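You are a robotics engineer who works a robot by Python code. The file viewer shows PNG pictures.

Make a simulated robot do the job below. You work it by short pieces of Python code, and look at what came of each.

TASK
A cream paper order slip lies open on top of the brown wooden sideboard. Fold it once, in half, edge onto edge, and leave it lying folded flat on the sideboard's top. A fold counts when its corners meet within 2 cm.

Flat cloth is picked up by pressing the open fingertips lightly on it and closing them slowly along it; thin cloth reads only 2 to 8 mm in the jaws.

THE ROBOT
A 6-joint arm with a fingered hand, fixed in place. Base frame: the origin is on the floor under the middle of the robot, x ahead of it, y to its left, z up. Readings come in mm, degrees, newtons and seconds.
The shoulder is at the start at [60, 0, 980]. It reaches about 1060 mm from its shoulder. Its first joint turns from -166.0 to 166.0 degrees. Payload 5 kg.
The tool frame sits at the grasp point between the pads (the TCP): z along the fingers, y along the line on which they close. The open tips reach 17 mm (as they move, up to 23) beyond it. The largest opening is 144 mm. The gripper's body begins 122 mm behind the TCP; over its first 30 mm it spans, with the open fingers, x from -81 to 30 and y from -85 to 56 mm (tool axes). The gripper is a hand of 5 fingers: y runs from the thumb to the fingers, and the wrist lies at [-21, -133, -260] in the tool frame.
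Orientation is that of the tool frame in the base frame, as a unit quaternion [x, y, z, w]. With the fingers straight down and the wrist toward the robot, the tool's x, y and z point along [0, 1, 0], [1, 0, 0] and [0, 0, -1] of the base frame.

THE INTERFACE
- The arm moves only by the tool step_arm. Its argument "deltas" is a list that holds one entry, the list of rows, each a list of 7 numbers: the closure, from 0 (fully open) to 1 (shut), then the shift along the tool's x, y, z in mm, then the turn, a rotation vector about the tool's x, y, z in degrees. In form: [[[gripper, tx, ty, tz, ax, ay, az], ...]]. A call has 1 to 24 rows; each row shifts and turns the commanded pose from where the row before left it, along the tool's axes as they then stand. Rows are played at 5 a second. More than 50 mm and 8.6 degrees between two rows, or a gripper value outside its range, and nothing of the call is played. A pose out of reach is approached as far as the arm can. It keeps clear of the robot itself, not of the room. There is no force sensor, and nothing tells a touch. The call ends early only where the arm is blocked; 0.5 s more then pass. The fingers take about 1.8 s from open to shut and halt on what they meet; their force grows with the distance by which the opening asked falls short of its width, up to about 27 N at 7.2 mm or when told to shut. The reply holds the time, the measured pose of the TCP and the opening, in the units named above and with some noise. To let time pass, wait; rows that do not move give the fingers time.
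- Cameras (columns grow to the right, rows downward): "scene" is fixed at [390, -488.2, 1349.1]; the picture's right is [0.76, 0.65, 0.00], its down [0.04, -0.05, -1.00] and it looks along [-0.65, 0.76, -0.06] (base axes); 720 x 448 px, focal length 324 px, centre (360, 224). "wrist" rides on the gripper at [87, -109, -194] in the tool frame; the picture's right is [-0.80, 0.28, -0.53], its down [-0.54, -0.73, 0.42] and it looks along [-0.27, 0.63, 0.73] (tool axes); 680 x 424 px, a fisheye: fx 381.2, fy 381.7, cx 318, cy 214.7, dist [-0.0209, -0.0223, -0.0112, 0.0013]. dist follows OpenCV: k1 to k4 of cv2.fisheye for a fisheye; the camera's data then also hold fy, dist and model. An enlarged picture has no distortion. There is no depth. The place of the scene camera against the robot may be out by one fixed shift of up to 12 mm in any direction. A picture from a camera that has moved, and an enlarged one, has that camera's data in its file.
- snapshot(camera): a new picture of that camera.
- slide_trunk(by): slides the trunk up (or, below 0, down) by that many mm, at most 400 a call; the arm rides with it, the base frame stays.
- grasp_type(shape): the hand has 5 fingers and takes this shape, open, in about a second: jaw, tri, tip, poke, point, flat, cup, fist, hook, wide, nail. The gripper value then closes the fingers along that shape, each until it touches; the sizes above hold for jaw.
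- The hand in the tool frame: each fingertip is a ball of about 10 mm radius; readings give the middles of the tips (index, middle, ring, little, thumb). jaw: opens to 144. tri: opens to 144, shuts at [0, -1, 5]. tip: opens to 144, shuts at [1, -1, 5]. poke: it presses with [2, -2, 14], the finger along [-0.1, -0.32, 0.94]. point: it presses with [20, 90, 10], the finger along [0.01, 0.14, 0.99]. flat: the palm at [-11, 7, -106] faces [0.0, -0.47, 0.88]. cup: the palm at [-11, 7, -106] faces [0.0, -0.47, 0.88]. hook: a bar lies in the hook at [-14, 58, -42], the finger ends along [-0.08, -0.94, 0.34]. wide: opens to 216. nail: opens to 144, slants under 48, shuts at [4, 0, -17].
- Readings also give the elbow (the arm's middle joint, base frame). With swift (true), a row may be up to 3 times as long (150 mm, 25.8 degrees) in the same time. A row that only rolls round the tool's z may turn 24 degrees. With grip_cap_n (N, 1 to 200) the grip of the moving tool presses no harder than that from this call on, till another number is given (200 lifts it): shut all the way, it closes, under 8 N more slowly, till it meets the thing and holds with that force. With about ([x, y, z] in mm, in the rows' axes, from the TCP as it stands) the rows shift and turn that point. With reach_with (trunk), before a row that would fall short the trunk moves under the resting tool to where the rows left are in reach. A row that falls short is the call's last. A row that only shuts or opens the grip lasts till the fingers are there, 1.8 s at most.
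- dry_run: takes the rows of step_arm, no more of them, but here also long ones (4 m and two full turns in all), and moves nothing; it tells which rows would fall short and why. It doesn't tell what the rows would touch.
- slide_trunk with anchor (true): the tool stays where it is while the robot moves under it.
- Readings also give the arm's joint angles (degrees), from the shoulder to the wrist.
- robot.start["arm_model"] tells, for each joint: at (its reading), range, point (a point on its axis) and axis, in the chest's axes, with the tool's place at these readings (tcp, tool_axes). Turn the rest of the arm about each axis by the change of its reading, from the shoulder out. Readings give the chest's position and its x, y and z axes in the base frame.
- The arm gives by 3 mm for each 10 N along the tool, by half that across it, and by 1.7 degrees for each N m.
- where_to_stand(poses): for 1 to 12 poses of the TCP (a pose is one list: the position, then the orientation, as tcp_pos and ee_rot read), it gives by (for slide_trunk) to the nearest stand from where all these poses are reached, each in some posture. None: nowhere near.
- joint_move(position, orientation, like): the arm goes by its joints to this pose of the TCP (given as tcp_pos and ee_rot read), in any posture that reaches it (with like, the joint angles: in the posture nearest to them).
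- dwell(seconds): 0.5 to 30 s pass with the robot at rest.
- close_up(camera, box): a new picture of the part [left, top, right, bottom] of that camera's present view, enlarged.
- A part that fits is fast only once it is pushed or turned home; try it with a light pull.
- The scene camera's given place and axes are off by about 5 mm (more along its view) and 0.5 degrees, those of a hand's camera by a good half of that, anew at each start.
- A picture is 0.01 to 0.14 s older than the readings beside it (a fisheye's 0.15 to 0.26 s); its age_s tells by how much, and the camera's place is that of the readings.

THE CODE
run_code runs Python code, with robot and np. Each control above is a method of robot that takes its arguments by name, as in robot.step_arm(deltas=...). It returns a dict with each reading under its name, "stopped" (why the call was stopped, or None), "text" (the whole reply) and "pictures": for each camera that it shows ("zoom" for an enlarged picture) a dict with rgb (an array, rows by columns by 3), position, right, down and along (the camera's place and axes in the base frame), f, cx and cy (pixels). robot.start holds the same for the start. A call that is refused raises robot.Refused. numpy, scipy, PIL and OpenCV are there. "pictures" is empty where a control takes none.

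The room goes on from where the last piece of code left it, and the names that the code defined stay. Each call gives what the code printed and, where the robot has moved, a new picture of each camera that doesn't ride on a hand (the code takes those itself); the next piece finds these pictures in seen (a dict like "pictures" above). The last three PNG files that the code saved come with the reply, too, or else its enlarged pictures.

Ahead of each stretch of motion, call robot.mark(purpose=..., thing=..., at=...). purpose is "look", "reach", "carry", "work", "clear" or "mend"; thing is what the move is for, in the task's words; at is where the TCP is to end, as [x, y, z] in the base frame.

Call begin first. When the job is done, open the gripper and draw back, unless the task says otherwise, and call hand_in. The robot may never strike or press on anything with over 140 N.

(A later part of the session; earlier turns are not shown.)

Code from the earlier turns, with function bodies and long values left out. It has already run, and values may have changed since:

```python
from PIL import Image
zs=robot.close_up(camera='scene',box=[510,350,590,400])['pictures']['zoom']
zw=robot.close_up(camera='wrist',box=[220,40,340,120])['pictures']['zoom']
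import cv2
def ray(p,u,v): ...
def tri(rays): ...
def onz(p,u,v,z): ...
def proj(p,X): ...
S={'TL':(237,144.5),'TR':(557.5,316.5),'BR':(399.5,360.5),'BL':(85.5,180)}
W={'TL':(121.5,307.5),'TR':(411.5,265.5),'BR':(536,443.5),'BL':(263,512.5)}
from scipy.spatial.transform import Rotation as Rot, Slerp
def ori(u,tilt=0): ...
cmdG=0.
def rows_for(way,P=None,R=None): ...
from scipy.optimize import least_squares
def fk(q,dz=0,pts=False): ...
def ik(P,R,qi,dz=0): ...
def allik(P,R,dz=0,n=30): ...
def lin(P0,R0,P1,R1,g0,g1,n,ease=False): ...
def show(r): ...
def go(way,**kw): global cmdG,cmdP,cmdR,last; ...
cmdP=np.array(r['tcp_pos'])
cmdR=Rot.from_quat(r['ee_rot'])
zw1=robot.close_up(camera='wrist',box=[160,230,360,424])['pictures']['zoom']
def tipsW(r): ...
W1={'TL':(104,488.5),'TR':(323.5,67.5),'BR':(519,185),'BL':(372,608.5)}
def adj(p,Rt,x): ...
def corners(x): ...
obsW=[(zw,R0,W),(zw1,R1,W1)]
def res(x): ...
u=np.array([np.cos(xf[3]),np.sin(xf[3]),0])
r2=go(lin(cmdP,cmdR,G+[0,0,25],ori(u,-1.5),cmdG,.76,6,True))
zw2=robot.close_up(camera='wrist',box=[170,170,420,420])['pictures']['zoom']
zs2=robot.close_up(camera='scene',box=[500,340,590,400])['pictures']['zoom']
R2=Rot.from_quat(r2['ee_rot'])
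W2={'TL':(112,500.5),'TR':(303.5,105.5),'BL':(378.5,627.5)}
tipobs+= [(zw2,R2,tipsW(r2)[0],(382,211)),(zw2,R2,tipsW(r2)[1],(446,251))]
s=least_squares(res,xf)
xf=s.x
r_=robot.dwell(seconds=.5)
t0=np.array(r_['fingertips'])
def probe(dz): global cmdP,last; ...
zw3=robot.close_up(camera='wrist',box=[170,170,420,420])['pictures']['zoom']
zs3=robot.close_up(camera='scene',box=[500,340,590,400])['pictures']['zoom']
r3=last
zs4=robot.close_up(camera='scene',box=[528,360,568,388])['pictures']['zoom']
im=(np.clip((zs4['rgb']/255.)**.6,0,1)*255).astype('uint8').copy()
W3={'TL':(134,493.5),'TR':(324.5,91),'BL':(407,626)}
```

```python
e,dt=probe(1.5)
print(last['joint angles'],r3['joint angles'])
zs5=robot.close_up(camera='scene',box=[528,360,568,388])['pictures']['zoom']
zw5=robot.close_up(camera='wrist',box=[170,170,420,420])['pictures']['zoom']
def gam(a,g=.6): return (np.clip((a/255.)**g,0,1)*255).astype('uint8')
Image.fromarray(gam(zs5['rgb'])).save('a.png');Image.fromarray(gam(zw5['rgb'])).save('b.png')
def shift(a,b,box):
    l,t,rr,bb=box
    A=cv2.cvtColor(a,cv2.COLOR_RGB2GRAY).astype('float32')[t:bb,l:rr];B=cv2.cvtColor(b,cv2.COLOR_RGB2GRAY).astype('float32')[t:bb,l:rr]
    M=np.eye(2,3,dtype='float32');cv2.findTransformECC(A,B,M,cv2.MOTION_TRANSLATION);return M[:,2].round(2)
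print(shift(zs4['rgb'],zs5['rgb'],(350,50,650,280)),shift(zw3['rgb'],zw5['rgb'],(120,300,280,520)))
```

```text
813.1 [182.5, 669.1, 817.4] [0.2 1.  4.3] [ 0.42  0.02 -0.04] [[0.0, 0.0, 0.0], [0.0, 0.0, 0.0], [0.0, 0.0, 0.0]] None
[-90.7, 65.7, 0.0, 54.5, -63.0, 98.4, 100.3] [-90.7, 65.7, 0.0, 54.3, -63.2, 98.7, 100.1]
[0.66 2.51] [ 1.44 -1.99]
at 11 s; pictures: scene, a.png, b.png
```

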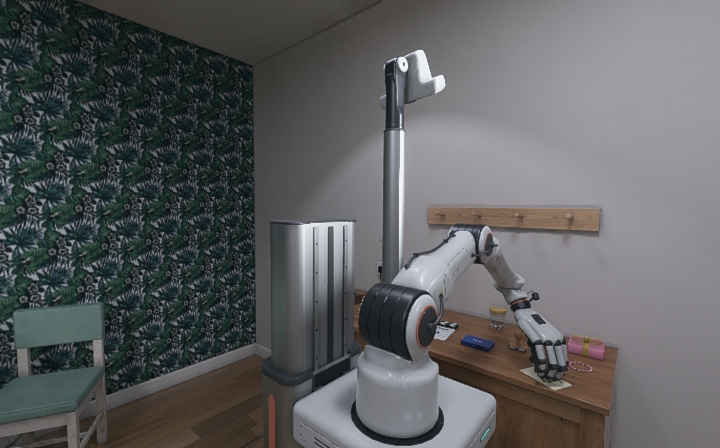

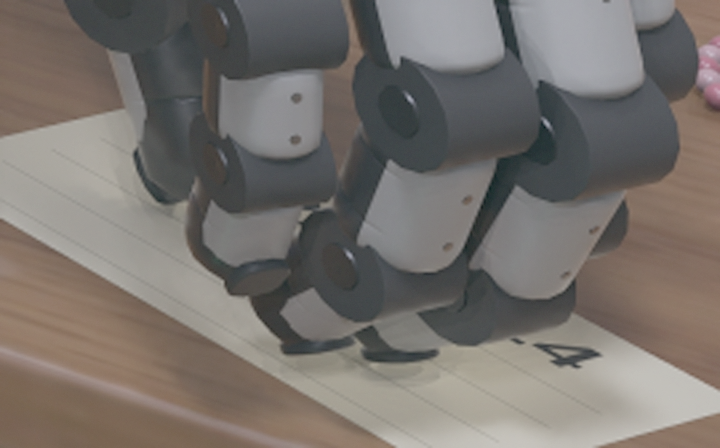

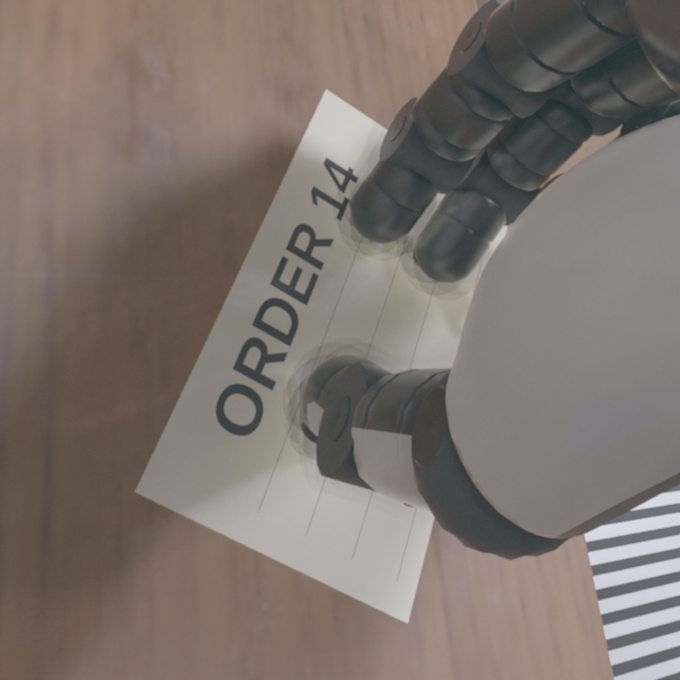

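```python
boxes=dict(index=(355,165,425,240),middle=(420,205,490,278),thumb=(305,365,400,470),idxprox=(440,20,560,120),palm=(420,380,560,540))
def defl(z):
    return {k:shift(zw2['rgb'],z['rgb'],b).tolist() for k,b in boxes.items()}
print(defl(zw3));print(defl(zw5))
for nm,b in dict(thumb=(130,90,195,200),ring=(250,280,355,355),mid=(360,320,450,365),midk=(520,80,680,290)).items(): print(nm,shift(zs4['rgb'],zs5['rgb'],b))
Image.fromarray(np.hstack([cv2.resize(gam(z['rgb'],.5)[150:500,280:520],None,fx=1.5,fy=1.5,interpolation=cv2.INTER_CUBIC) for z in(zw2,zw3,zw5)])).save('a.png')
```

```text
{'index': [0.28999999165534973, 0.4399999976158142], 'middle': [-0.14000000059604645, 0.5899999737739563], 'thumb': [0.5899999737739563, -0.8999999761581421], 'idxprox': [0.15000000596046448, 0.10999999940395355], 'palm': [0.699999988079071, 0.03999999910593033]}
{'index': [0.5299999713897705, 0.17000000178813934], 'middle': [-0.15000000596046448, 0.6200000047683716], 'thumb': [1.6299999952316284, -1.190000057220459], 'idxprox': [0.12999999523162842, 0.12999999523162842], 'palm': [0.8399999737739563, 1.5]}
thumb [-0.05  0.31]
ring [0.39 1.91]
mid [0.31 1.79]
midk [0.59 2.39]
at 11 s; pictures: a.png
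```

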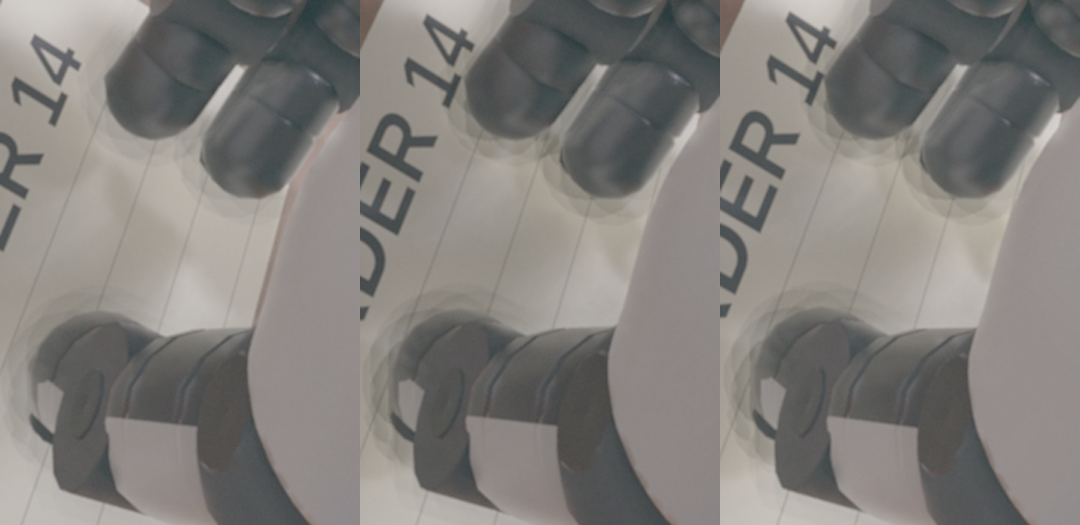

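```python
def pivot(P,R,R2,loc):
    return P+R.apply(loc)-R2.apply(loc)
def look(prev=None):
    a=robot.close_up(camera='scene',box=[528,360,568,388])['pictures']['zoom']
    b=robot.close_up(camera='wrist',box=[170,170,420,420])['pictures']['zoom']
    Image.fromarray(gam(a['rgb'])).save('a.png');Image.fromarray(gam(b['rgb'])).save('b.png')
    if prev is not None:
        for nm,bx in dict(thumb=(130,90,195,200),ring=(250,280,355,355),mid=(360,320,450,365),midk=(520,80,680,290)).items():
            try: print(nm,shift(prev['rgb'],a['rgb'],bx))
            except Exception as ex: print(nm,'?')
        print(defl(b))
    return a,b
Rn=ori(u,0.5)
go([(pivot(cmdP,cmdR,Rn,[0,-28,15])+[0,0,1.0],Rn,cmdG)])
zs6,zw6=look(zs5)
```

```text
{'t': 11.4, 'stopped': None, 'tcp_pos': [183.6, 669.4, 818.5], 'ee_rot': [0.859, 0.512, -0.001, -0.006], 'finger_gap': 35.0, 'fingertips': [[8.5, 25.7, 5.0], [-14.9, 27.3, 5.7], [-39.5, 28.4, -0.2], [-60.4, 30.8, -17.4], [0.8, -28.8, 4.6]], 'joint angles': [-90.1, 64.4, 0.0, 56.4, -61.1, 95.9, 101.3]}
tips world [[210.2, 664.7, 813.2], [200.5, 643.4, 812.4], [189.8, 621.1, 818.2], [182.1, 601.5, 835.3], [158.6, 683.8, 814.2]]
err pos [0.8 1.5 5.3] rot [0.29 0.01 0.04]
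thumb [0.28 0.1 ]
ring [ 8.63 13.34]
mid [4.26 9.75]
midk [11.37 21.21]
{'index': [0.36000001430511475, 2.390000104904175], 'middle': [-0.2199999988079071, 2.4800000190734863], 'thumb': [0.4099999964237213, 2.5899999141693115], 'idxprox': [0.09000000357627869, 0.8199999928474426], 'palm': [0.4399999976158142, 1.8200000524520874]}
at 11 s; pictures: scene, a.png, b.png
```

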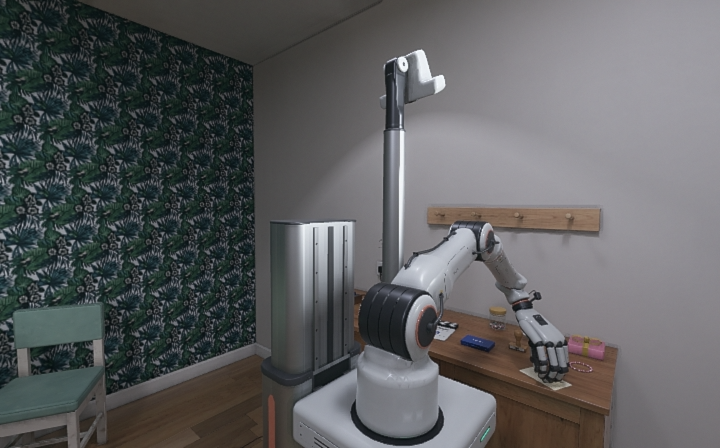

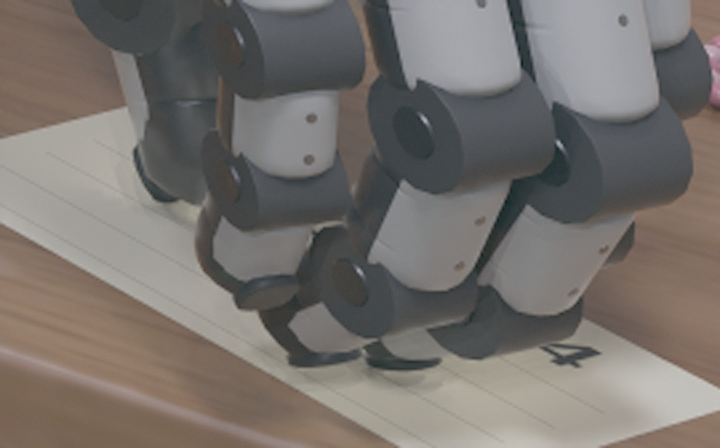

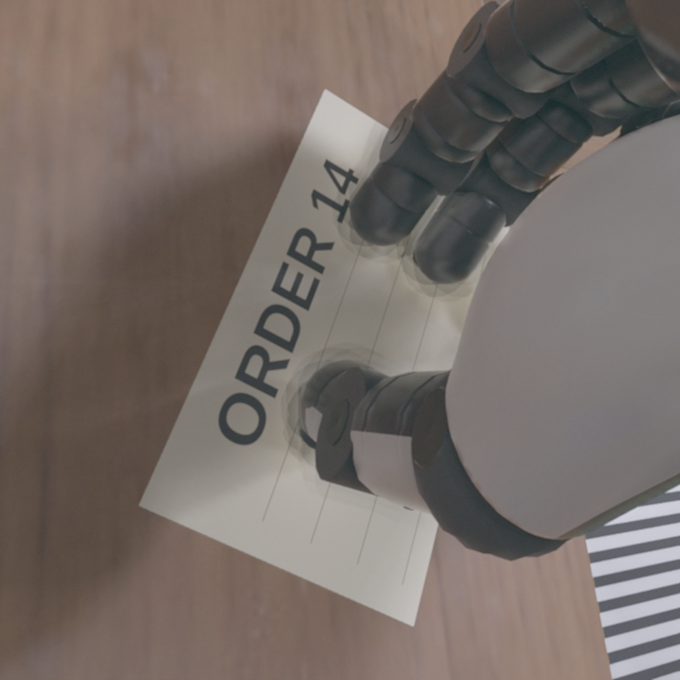

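```python
robot.mark(purpose='work',thing='cream paper order slip',at=[float(x) for x in cmdP+[0,0,2]])
P=cmdP+[0,0,1.8]
go([(P,cmdR,.76+.024*k) for k in range(1,6)])
zs7,zw7=look()
```

```text
{'t': 12.9, 'stopped': None, 'tcp_pos': [183.4, 669.7, 817.8], 'ee_rot': [0.859, 0.511, -0.001, -0.006], 'finger_gap': 15.8, 'fingertips': [[8.5, 18.0, 5.0], [-15.9, 17.7, 6.0], [-39.5, 18.4, -0.2], [-60.0, 22.2, -17.0], [0.2, -19.3, 4.0]], 'joint angles': [-90.1, 64.4, 0.0, 56.4, -61.1, 96.0, 101.1]}
tips world [[203.2, 668.6, 812.6], [191.3, 647.3, 811.5], [180.7, 626.2, 817.6], [174.4, 606.2, 834.3], [166.5, 679.1, 814.0]]
err pos [0.6 1.8 2.8] rot [ 0.29  0.01 -0.05]
at 13 s; pictures: scene, a.png, b.png
```

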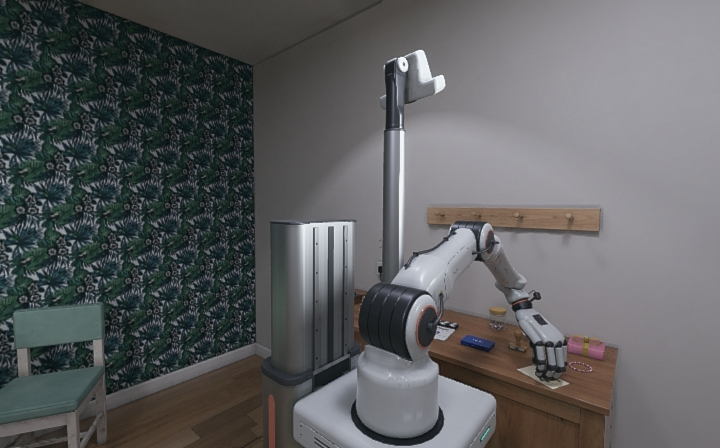

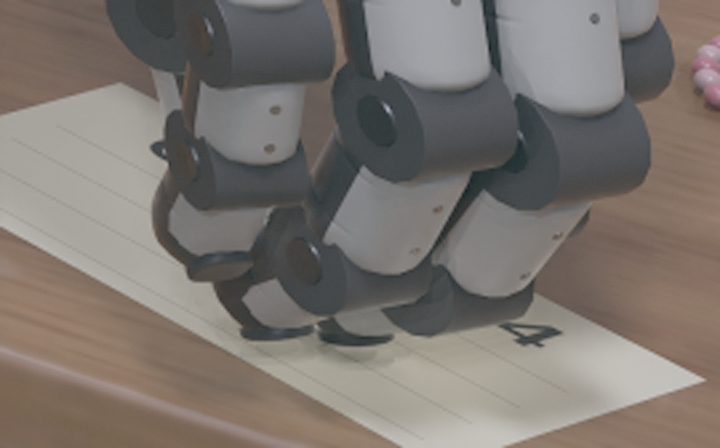

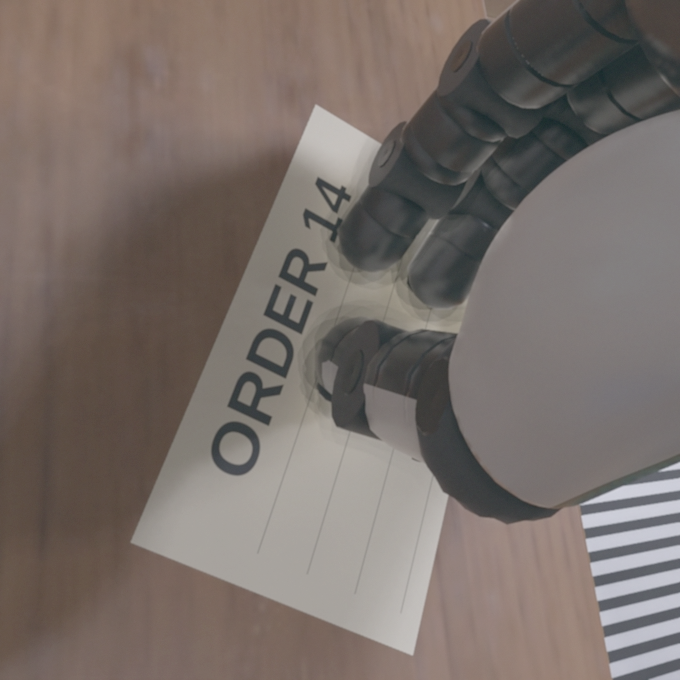

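```python
W6={'TL':(139,505),'TR':(326,89),'BL':(414,627)}
W7={'TL':(131,543),'TR':(316,105),'BL':(413,656)}
W5={'TL':(136,491),'TR':(326,89),'BL':(409,624)}
for nm,p,D in(('3',zw3,W3),('5',zw5,W5),('6',zw6,W6),('7',zw7,W7)):
    P={k:onz(p,*D[k],799) for k in D}
    print(nm,round(np.linalg.norm(P['TL']-P['TR']),1),round(np.linalg.norm(P['TL']-P['BL']),1),((P['TR']+P['BL'])/2).round(1),{k:P[k][:2].round(1).tolist() for k in P})
zs8=robot.close_up(camera='scene',box=[510,350,590,400])['pictures']['zoom']
Image.fromarray(gam(zs8['rgb'])).save('a.png')
zs9=robot.close_up(camera='scene',box=[530,362,560,385])['pictures']['zoom']
Image.fromarray(gam(zs9['rgb'])).save('b.png')
zw9=robot.close_up(camera='wrist',box=[270,230,370,330])['pictures']['zoom']
Image.fromarray(gam(zw9['rgb'])).save('c.png')
```

```text
3 126.7 76.0 [179.  667.5 799. ] {'TL': [141.2, 730.9], 'TR': [252.9, 671.1], 'BL': [105.1, 664.0]}
5 127.0 76.2 [179.5 667.3 799. ] {'TL': [141.8, 730.9], 'TR': [253.7, 670.8], 'BL': [105.4, 663.9]}
6 127.2 76.1 [179.5 667.9 799. ] {'TL': [140.2, 730.8], 'TR': [253.4, 672.7], 'BL': [105.6, 663.0]}
7 126.4 75.4 [172.5 670.5 799. ] {'TL': [131.9, 732.0], 'TR': [245.8, 676.9], 'BL': [99.2, 664.1]}
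at 13 s; pictures: a.png, b.png, c.png
```

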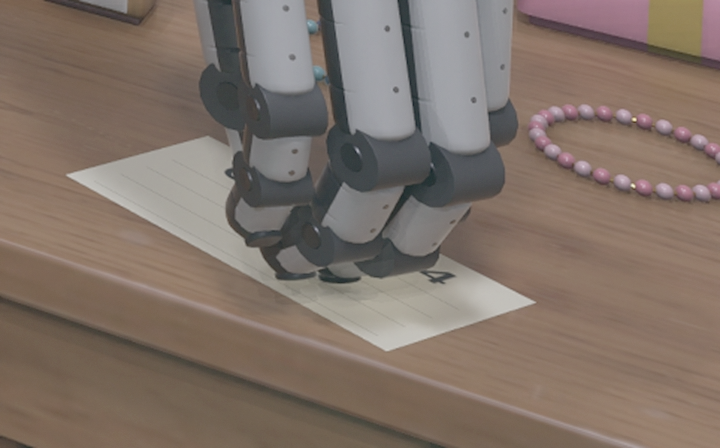

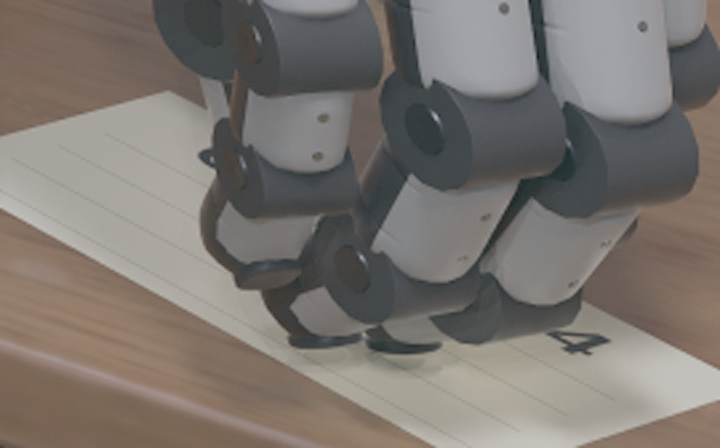

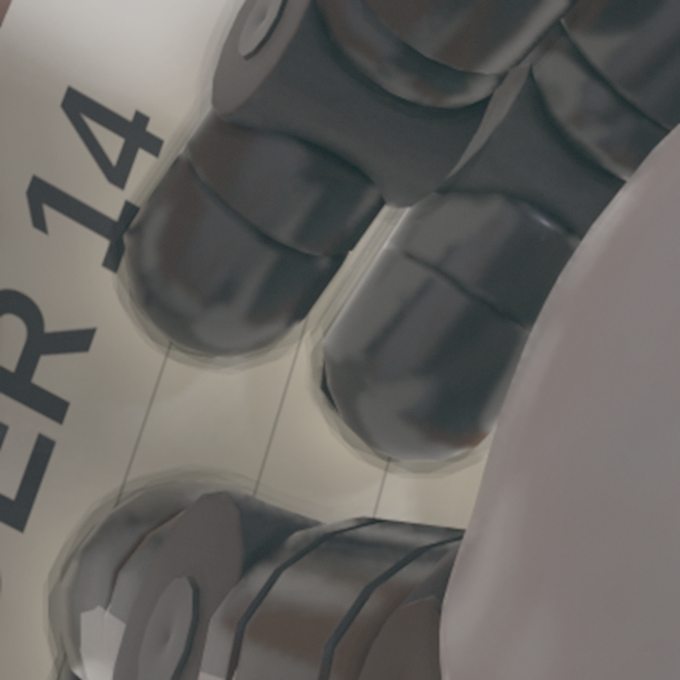

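```python
P7={k:onz(zw7,*W7[k],799) for k in W7}
ctr=(P7['TR']+P7['BL'])/2;u=P7['TR']-P7['TL'];u/=np.linalg.norm(u);v=np.array([-u[1],u[0],0]);print(ctr,np.degrees(np.arctan2(u[1],u[0])))
G=ctr+0.5*u+1.5*v+[-.4,-.8,0];G[2]=822
robot.mark(purpose='mend',thing='cream paper order slip',at=[float(G[0]),float(G[1]),814.])
Rn=ori(u,-.2)
P1=cmdP+[0,0,8]
way=[(P1,cmdR,cmdG)]+lin(P1,cmdR,G,Rn,cmdG,.66,3)
go(way)
zsA,zwA=look()
```

```text
[172.47573763 670.50891882 799.        ] -25.789008307449986
{'t': 14.2, 'stopped': None, 'tcp_pos': [174.0, 670.5, 823.5], 'ee_rot': [0.847, 0.531, -0.002, 0.001], 'finger_gap': 45.1, 'fingertips': [[9.0, 35.2, 6.9], [-16.2, 35.6, 6.6], [-39.4, 34.7, 0.0], [-59.5, 38.9, -16.9], [-0.2, -34.5, 3.8]], 'joint angles': [-91.2, 63.6, 0.0, 57.0, -61.8, 95.8, 99.9]}
tips world [[209.6, 663.2, 816.5], [199.0, 640.4, 817.0], [188.1, 619.9, 823.7], [183.1, 600.1, 840.6], [142.9, 685.3, 819.7]]
err pos [ 0.8 -0.3  1.5] rot [-0.13  0.31 -0.04]
at 14 s; pictures: scene, a.png, b.png
```

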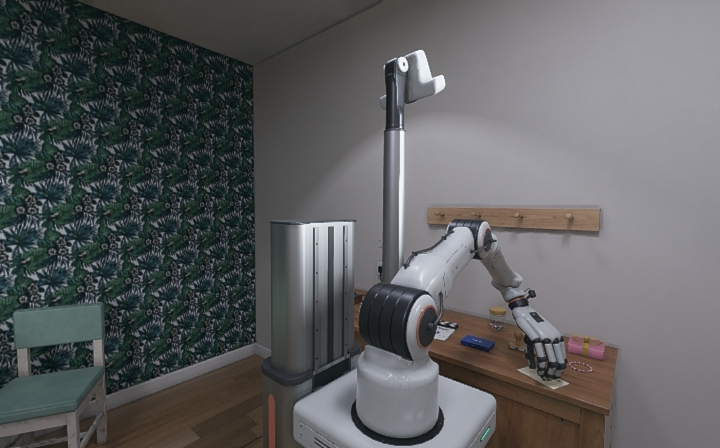

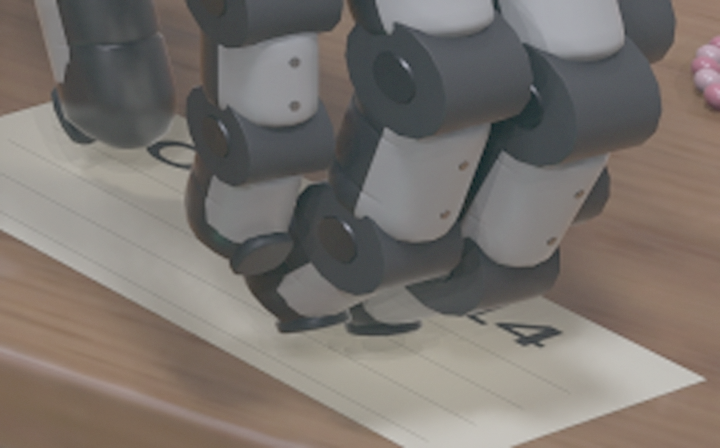

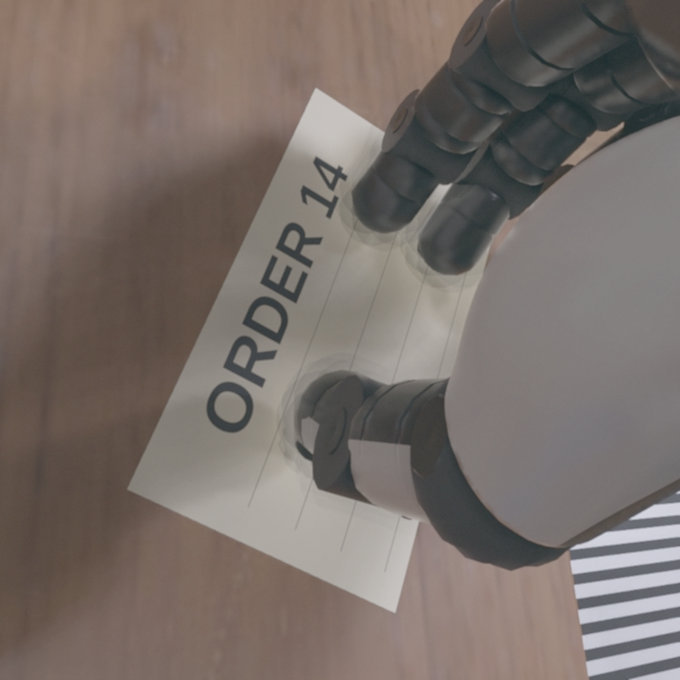

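```python
robot.mark(purpose='work',thing='cream paper order slip',at=[float(G[0]),float(G[1]),817.])
G[2]=812.5;Rn=ori(u,-.8)
way=lin(cmdP,cmdR,G,Rn,cmdG,cmdG,3)+[(G,Rn,.66)]+[(G,Rn,.66+.024*k) for k in range(1,4)]
go(way)
zsB,zwB=look()
```

```text
{'t': 16.2, 'stopped': None, 'tcp_pos': [172.9, 670.4, 816.0], 'ee_rot': [0.848, 0.53, 0.004, 0.004], 'finger_gap': 33.9, 'fingertips': [[7.9, 22.9, 3.1], [-16.6, 25.5, 4.0], [-39.2, 22.4, 0.1], [-61.6, 26.1, -16.4], [0.1, -18.5, 1.1]], 'joint angles': [-91.6, 64.7, 0.0, 56.5, -62.5, 95.9, 100.8]}
tips world [[197.0, 667.5, 813.2], [188.6, 644.3, 812.2], [175.9, 625.3, 816.0], [169.2, 603.6, 832.5], [156.3, 678.6, 814.7]]
err pos [-0.3 -0.4  3.5] rot [ 0.2   0.09 -0.2 ]
at 17 s; pictures: scene, a.png, b.png
```

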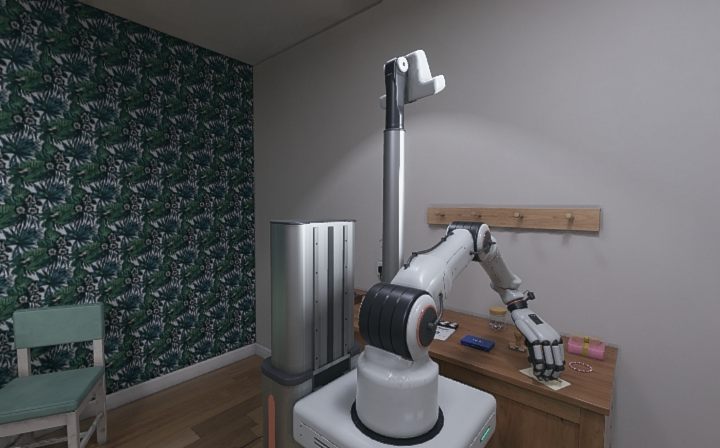

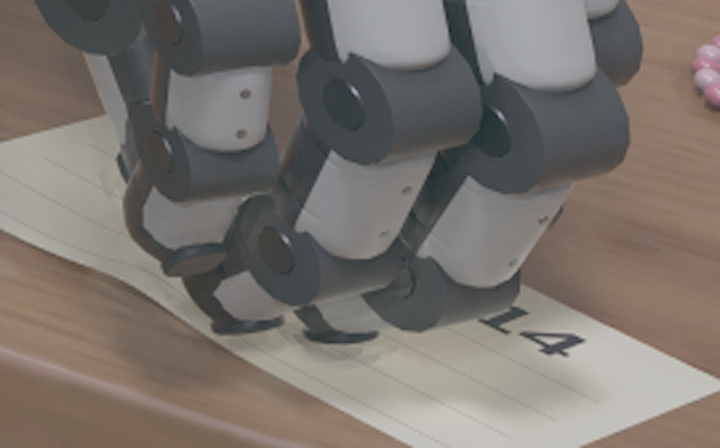

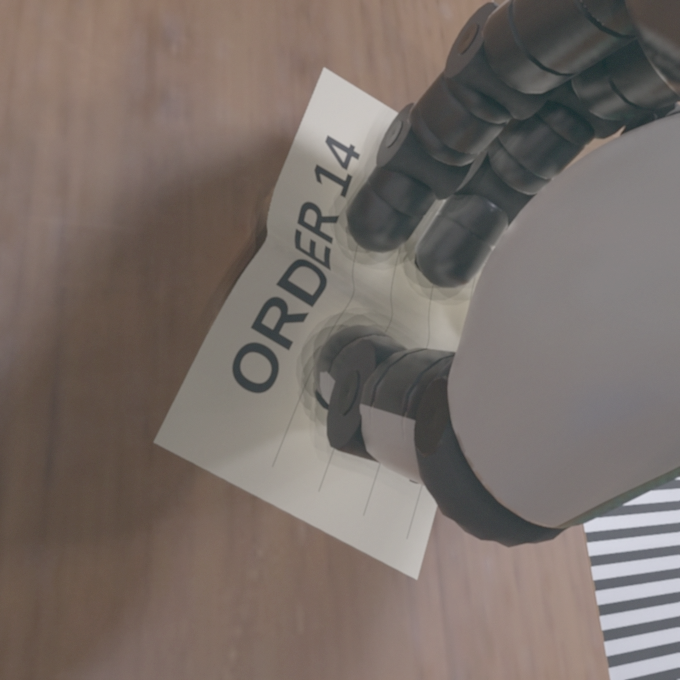

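```python
WB={'TL':(153,442),'TR':(324,67),'BL':(417,579.5)}
WA={'TL':(127,489),'TR':(316,87),'BL':(396,612.5)}
def uvc(X): return np.array([(X-ctr)@u,(X-ctr)@v]).round(1)
for p,D in((zwA,WA),(zwB,WB)):
    print({k:uvc(onz(p,*D[k],799)).tolist() for k in D})
print([uvc(t).tolist() for t in tipsW(last)])
def rect(p,z=799,s=5,hw=(80,55),c=None):
    c=ctr if c is None else c
    a,b=np.meshgrid(np.arange(-hw[0]*s,hw[0]*s)/s,-np.arange(-hw[1]*s,hw[1]*s)/s)
    X=c[None,None]+a[...,None]*u+b[...,None]*v;X[...,2]=z;X=X-p['position']
    d=X@p['along'];mx=p['cx']+p['f']*(X@p['right'])/d;my=p['cy']+p['f']*(X@p['down'])/d
    im=cv2.remap(gam(p['rgb']),mx.astype('f4'),my.astype('f4'),cv2.INTER_CUBIC)
    for k in range(-hw[0],hw[0],10): cv2.line(im,((k+hw[0])*s,0),((k+hw[0])*s,60 if k==0 else 15),(255,0,0),1)
    return im
Image.fromarray(np.vstack([rect(zwA),rect(zwB)])).save('a.png')
zz=robot.close_up(camera='scene',box=[510,350,590,400])['pictures']['zoom'];Image.fromarray(gam(zz['rgb'])).save('b.png')
zz=robot.close_up(camera='wrist',box=[240,220,370,350])['pictures']['zoom'];Image.fromarray(gam(zz['rgb'])).save('c.png')
```

```text
{'TL': [-64.1, 36.7], 'TR': [62.6, 38.7], 'BL': [-62.9, -39.0]}
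{'TL': [-55.0, 37.5], 'TR': [67.0, 40.2], 'BL': [-56.0, -38.8]}
[[23.4, 7.9], [25.9, -16.6], [22.7, -39.2], [26.1, -61.6], [-18.1, 0.3]]
at 17 s; pictures: a.png, b.png, c.png
```

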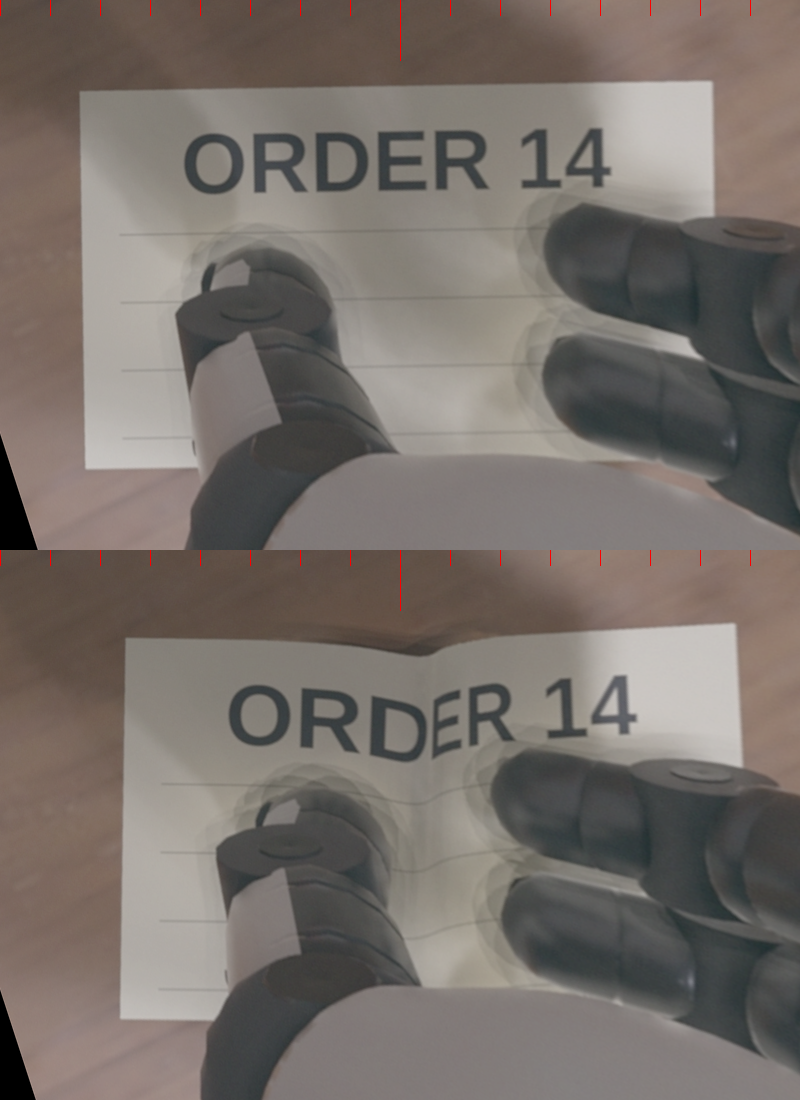

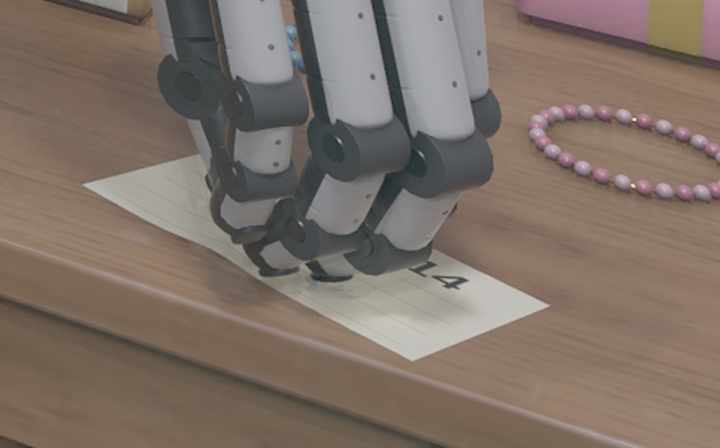

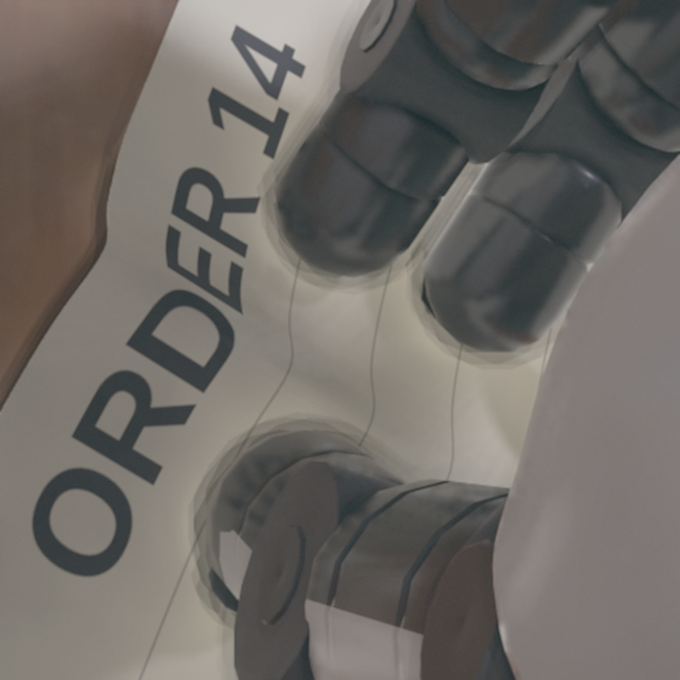

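```python
go([(cmdP,cmdR,cmdG+.024*k) for k in range(1,5)])
def look2(wb=[170,170,420,420],sb=[515,350,580,395]):
    a=robot.close_up(camera='scene',box=sb)['pictures']['zoom']
    b=robot.close_up(camera='wrist',box=wb)['pictures']['zoom']
    Image.fromarray(gam(a['rgb'])).save('a.png');Image.fromarray(gam(b['rgb'])).save('b.png')
    return a,b
zsC,zwC=look2();Image.fromarray(rect(zwC)).save('c.png')
```

```text
{'t': 18.5, 'stopped': None, 'tcp_pos': [172.8, 670.7, 815.5], 'ee_rot': [0.848, 0.53, 0.004, 0.004], 'finger_gap': 21.3, 'fingertips': [[7.7, 15.4, 5.0], [-16.5, 20.2, 4.2], [-38.9, 18.1, 0.2], [-60.7, 20.7, -17.5], [2.2, -8.5, 1.1]], 'joint angles': [-91.6, 64.8, 0.0, 56.3, -62.6, 96.0, 100.7]}
tips world [[190.1, 670.9, 810.7], [183.8, 647.0, 811.5], [172.0, 627.8, 815.4], [164.6, 607.1, 833.1], [166.1, 676.4, 814.3]]
err pos [-0.4 -0.1  3. ] rot [ 0.2   0.09 -0.2 ]
at 19 s; pictures: scene, a.png, b.png, c.png
```

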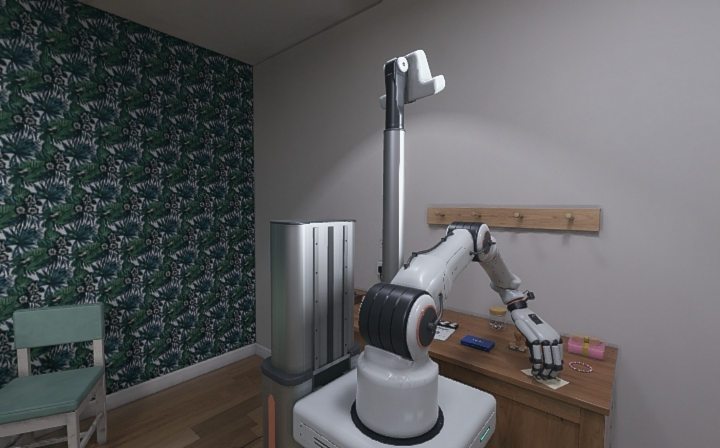

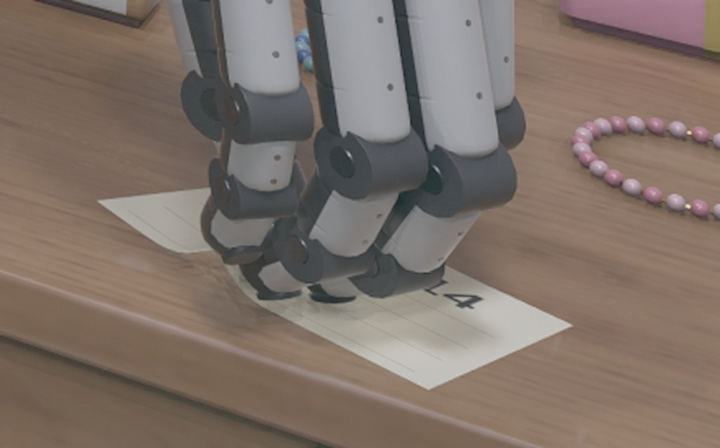

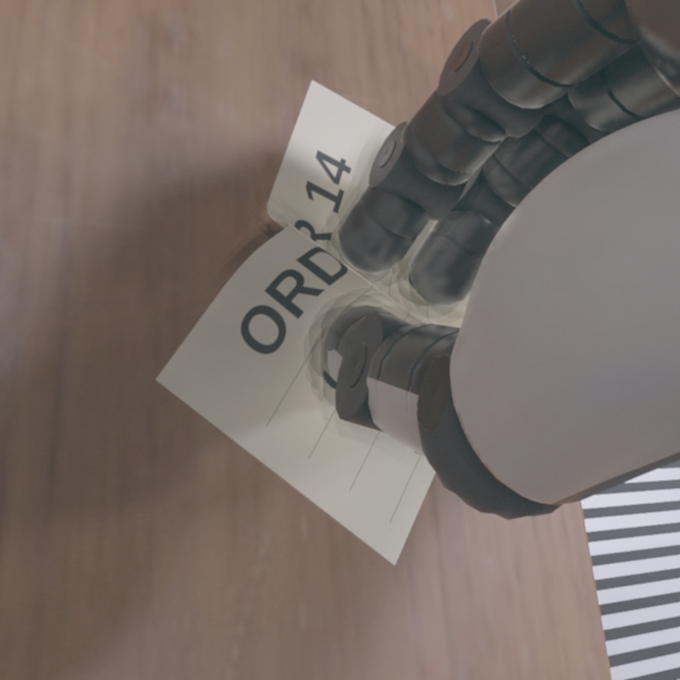

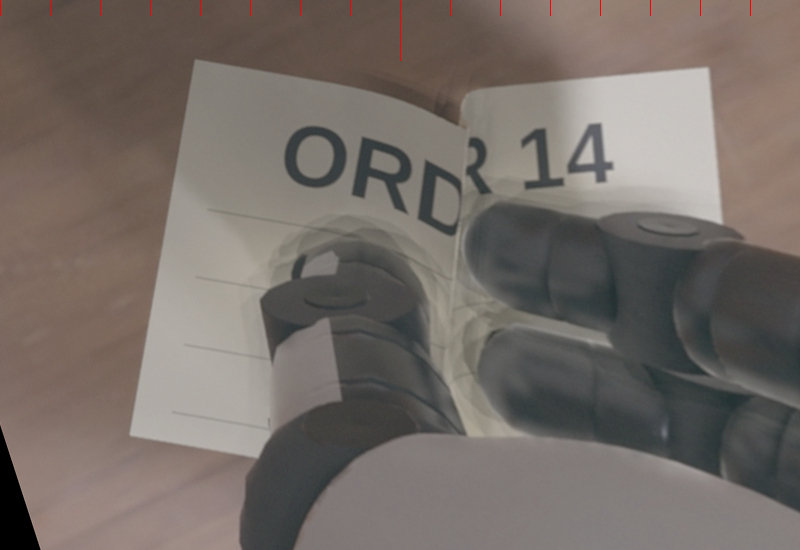

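```python
G=cmdP.copy();G[2]=823
robot.mark(purpose='mend',thing='cream paper order slip',at=[float(x) for x in G])
way=[(cmdP+[0,0,dz],cmdR,g) for dz,g in((1,.79),(2,.74),(4,.69),(7,.64),(10.5,.6))]
go(way)
zsD,zwD=look2();Image.fromarray(rect(zwD)).save('c.png')
```

```text
{'t': 20.6, 'stopped': None, 'tcp_pos': [172.8, 669.5, 824.4], 'ee_rot': [0.847, 0.531, 0.003, 0.003], 'finger_gap': 57.0, 'fingertips': [[8.2, 39.7, 5.0], [-15.9, 38.2, 4.8], [-38.8, 39.0, 0.6], [-60.2, 42.1, -17.4], [0.0, -39.5, 4.3]], 'joint angles': [-91.5, 63.8, 0.0, 56.9, -62.6, 96.4, 100.1]}
tips world [[212.1, 659.6, 819.7], [200.3, 638.5, 819.9], [191.0, 617.6, 824.0], [184.3, 597.0, 842.0], [137.3, 686.7, 819.8]]
err pos [-0.4 -1.3  1.4] rot [ 0.24  0.25 -0.04]
at 21 s; pictures: scene, a.png, b.png, c.png
```

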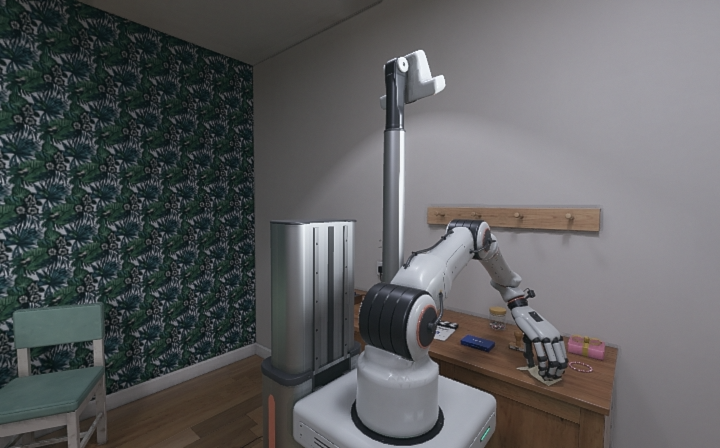

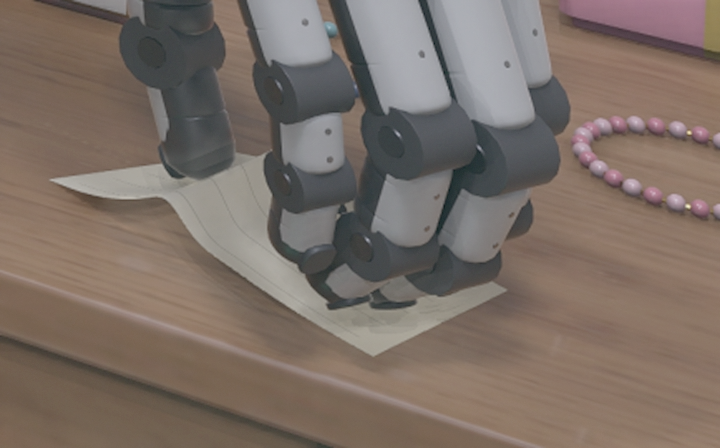

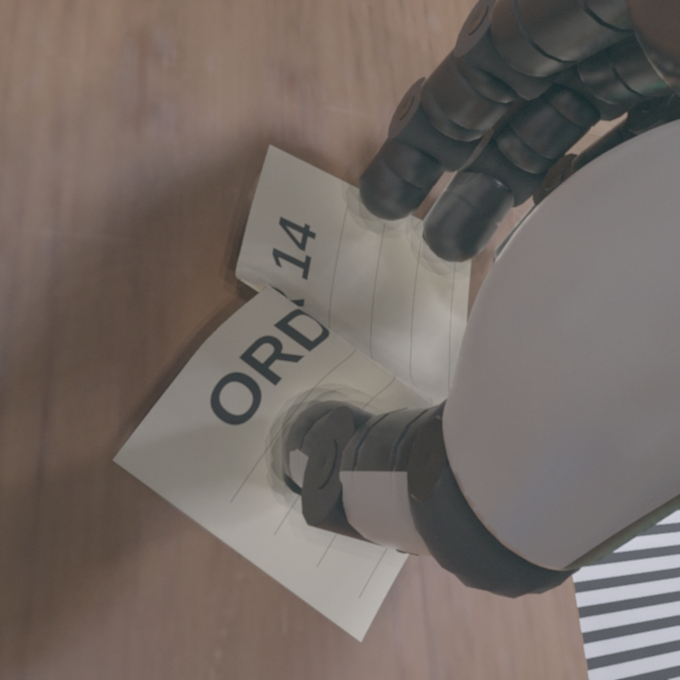

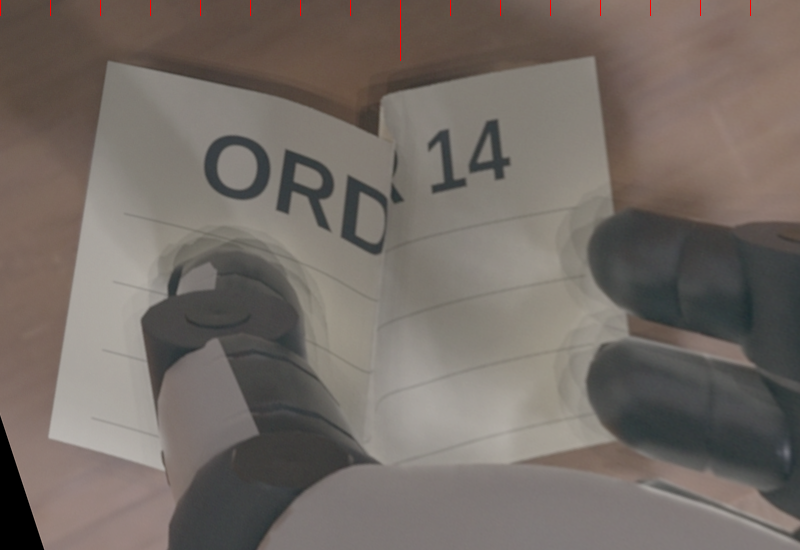

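```python
zsE=robot.close_up(camera='scene',box=[516,360,552,384])['pictures']['zoom'];Image.fromarray(gam(zsE['rgb'],.8)).save('a.png')
zwE=robot.close_up(camera='wrist',box=[205,230,335,360])['pictures']['zoom'];Image.fromarray(gam(zwE['rgb'],.8)).save('b.png')
zwF=robot.close_up(camera='wrist',box=[280,250,360,330])['pictures']['zoom'];Image.fromarray(gam(zwF['rgb'],.8)).save('c.png')
```

```text
at 21 s; pictures: a.png, b.png, c.png
```

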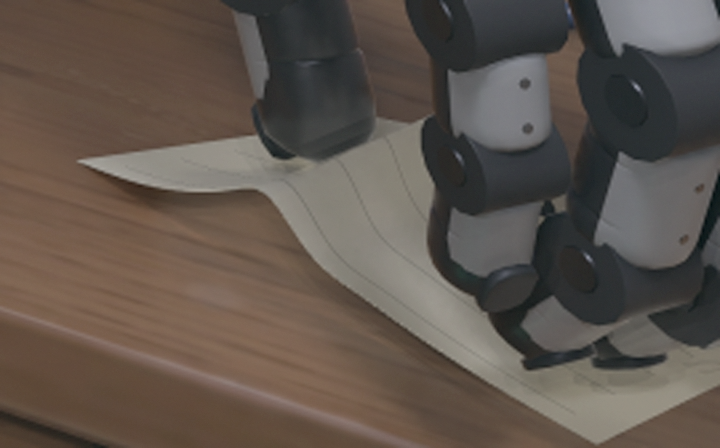

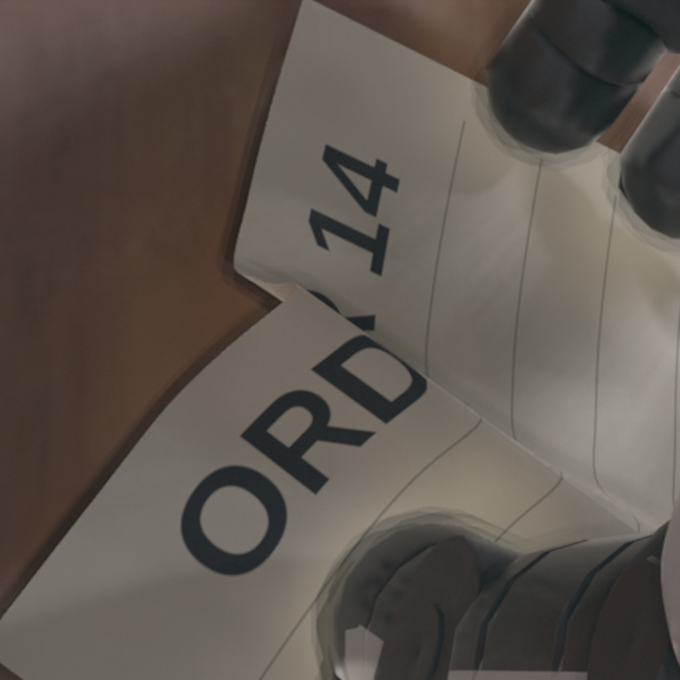

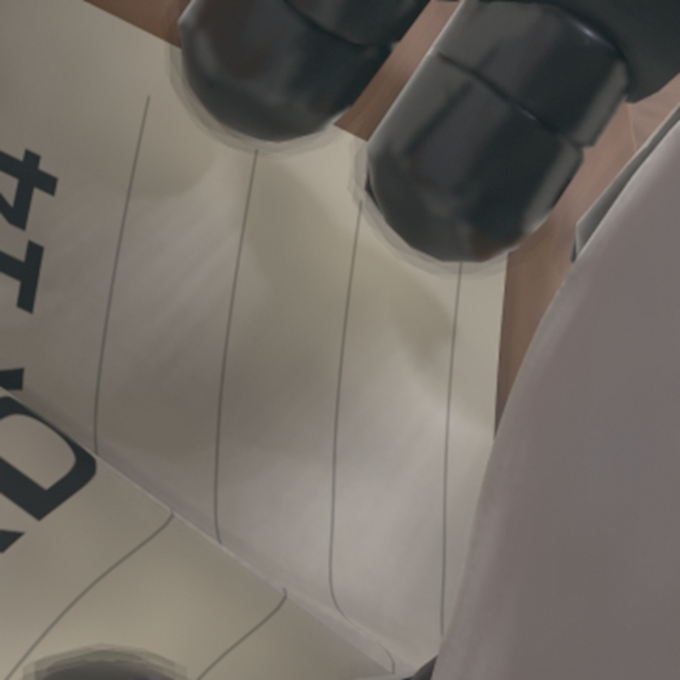

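```python
ZT=799.
off=np.mean([onz(zw3,*W3[k],ZT)-onz(zs,*S[k],ZT) for k in W3],0);print('scene offset',off)
def sc(p): p=dict(p);p['position']=p['position']+off;return p
WD={'TL':(113,460),'TR':(269,144),'BL':(361,642)}
PD={k:onz(zwD,*WD[k],ZT) for k in WD}
SD={'BL':(50,180),'BR':(374,356),'TR':(507,290)}
PS={k:onz(sc(zsD),*SD[k],ZT) for k in SD}
print({k:uvc(x).tolist() for k,x in PD.items()},{k:uvc(x).tolist() for k,x in PS.items()})
for k in('BL','TR'):X,e=tri([ray(zwD,*WD[k]),ray(sc(zsD),*SD[k])]);print(k,uvc(X),X[2].round(1),e)
def onplane(p,uv,X0,n):
    o,d=ray(p,*uv);return o+d*((X0-o)@n)/(d@n)
nL=PD['TL']-PD['BL'];nL/=np.linalg.norm(nL);nR=PS['TR']-PS['BR'];nR/=np.linalg.norm(nR)
def prof(p,pts,X0,n):
    X=[onplane(p,q,X0,n) for q in pts];s=0
    for i,x in enumerate(X):
        if i:s+=np.linalg.norm(x-X[i-1])
        print('  ',pts[i],uvc(x),round(x[2]-ZT,1),'s',round(s,1))
print('front left');prof(sc(zsE),[(78,161),(105,172),(130,181),(150,187),(170,190),(195,191.5),(215,191.5),(240,189.5),(255,188.5),(264,192)],PS['BL'],nL)
print('front right');prof(sc(zsE),[(597,441),(500,381),(400,318),(350,286),(322,268),(308,249),(290,222),(272,199),(264,192)],PS['BR'],nR)
print('back left');prof(zwE,[proj(zwE,PD['TL']),(0,622),(60,545),(120,468),(165,408),(195,376),(240,338),(285,302),(296,286)],PD['TL'],nL)
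print('back right');prof(zwE,[(302,0),(270,105),(245,200),(234,258),(236,270),(260,285),(285,302)],PD['TR'],nR)
```

```text
scene offset [-11.51074943   8.78304926   0.        ]
{'TL': [-58.5, 42.7], 'TR': [38.7, 43.9], 'BL': [-70.4, -32.6]} {'BL': [-72.0, -32.2], 'BR': [45.1, -32.2], 'TR': [36.8, 41.6]}
BL [-70.9 -32.7] 799.4 [np.float64(0.5127519751171573), np.float64(0.5127519751171556)]
TR [37.3 43.1] 799.1 [np.float64(1.39329580449389), np.float64(1.3932958044939232)]
front left
   (78, 161) [-71.9 -32.3] 0.1 s 0
   (105, 172) [-64.3 -33.5] 1.6 s 7.9
   (130, 181) [-57.3 -34.6] 3.2 s 15.2
   (150, 187) [-51.7 -35.5] 4.8 s 21.0
   (170, 190) [-46.3 -36.3] 6.9 s 26.9
   (195, 191.5) [-39.6 -37.4] 10.0 s 34.4
   (215, 191.5) [-34.3 -38.2] 12.7 s 40.4
   (240, 189.5) [-27.8 -39.3] 16.5 s 48.0
   (255, 188.5) [-23.9 -39.9] 18.7 s 52.5
   (264, 192) [-21.6 -40.3] 19.2 s 54.9
front right
   (597, 441) [ 44.8 -32.3] 0.5 s 0
   (500, 381) [ 26.2 -34.4] 3.2 s 18.9
   (400, 318) [  6.4 -36.6] 6.3 s 39.1
   (350, 286) [ -3.8 -37.7] 8.0 s 49.5
   (322, 268) [ -9.5 -38.4] 8.9 s 55.3
   (308, 249) [-12.5 -38.7] 11.5 s 59.2
   (290, 222) [-16.3 -39.2] 15.2 s 64.7
   (272, 199) [-20.2 -39.6] 18.2 s 69.6
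   (264, 192) [-21.9 -39.8] 18.9 s 71.4
back left
   [-19.83488047 647.36908882] [-58.5  42.7] -0.0 s 0
   (0, 622) [-55.5  42.2] 1.1 s 3.2
   (60, 545) [-46.2  40.7] 4.7 s 13.3
   (120, 468) [-36.6  39.2] 8.3 s 23.6
   (165, 408) [-28.6  37.9] 10.2 s 32.0
   (195, 376) [-25.3  37.4] 14.8 s 37.7
   (240, 338) [-23.1  37.1] 25.3 s 48.4
   (285, 302) [-21.6  36.8] 35.8 s 59.1
   (296, 286) [-19.3  36.4] 36.0 s 61.4
back right
   (302, 0) [37.4 43.7] 0.8 s 0
   (270, 105) [18.2 41.6] 3.4 s 19.5
   (245, 200) [ 1.7 39.7] 7.4 s 36.5
   (234, 258) [-8.1 38.6] 11.4 s 47.2
   (236, 270) [-10.6  38.3] 14.1 s 50.9
   (260, 285) [-16.4  37.7] 25.7 s 63.8
   (285, 302) [-22.  37.] 36.6 s 76.2
at 21 s; pictures: none, as the robot has not moved
```

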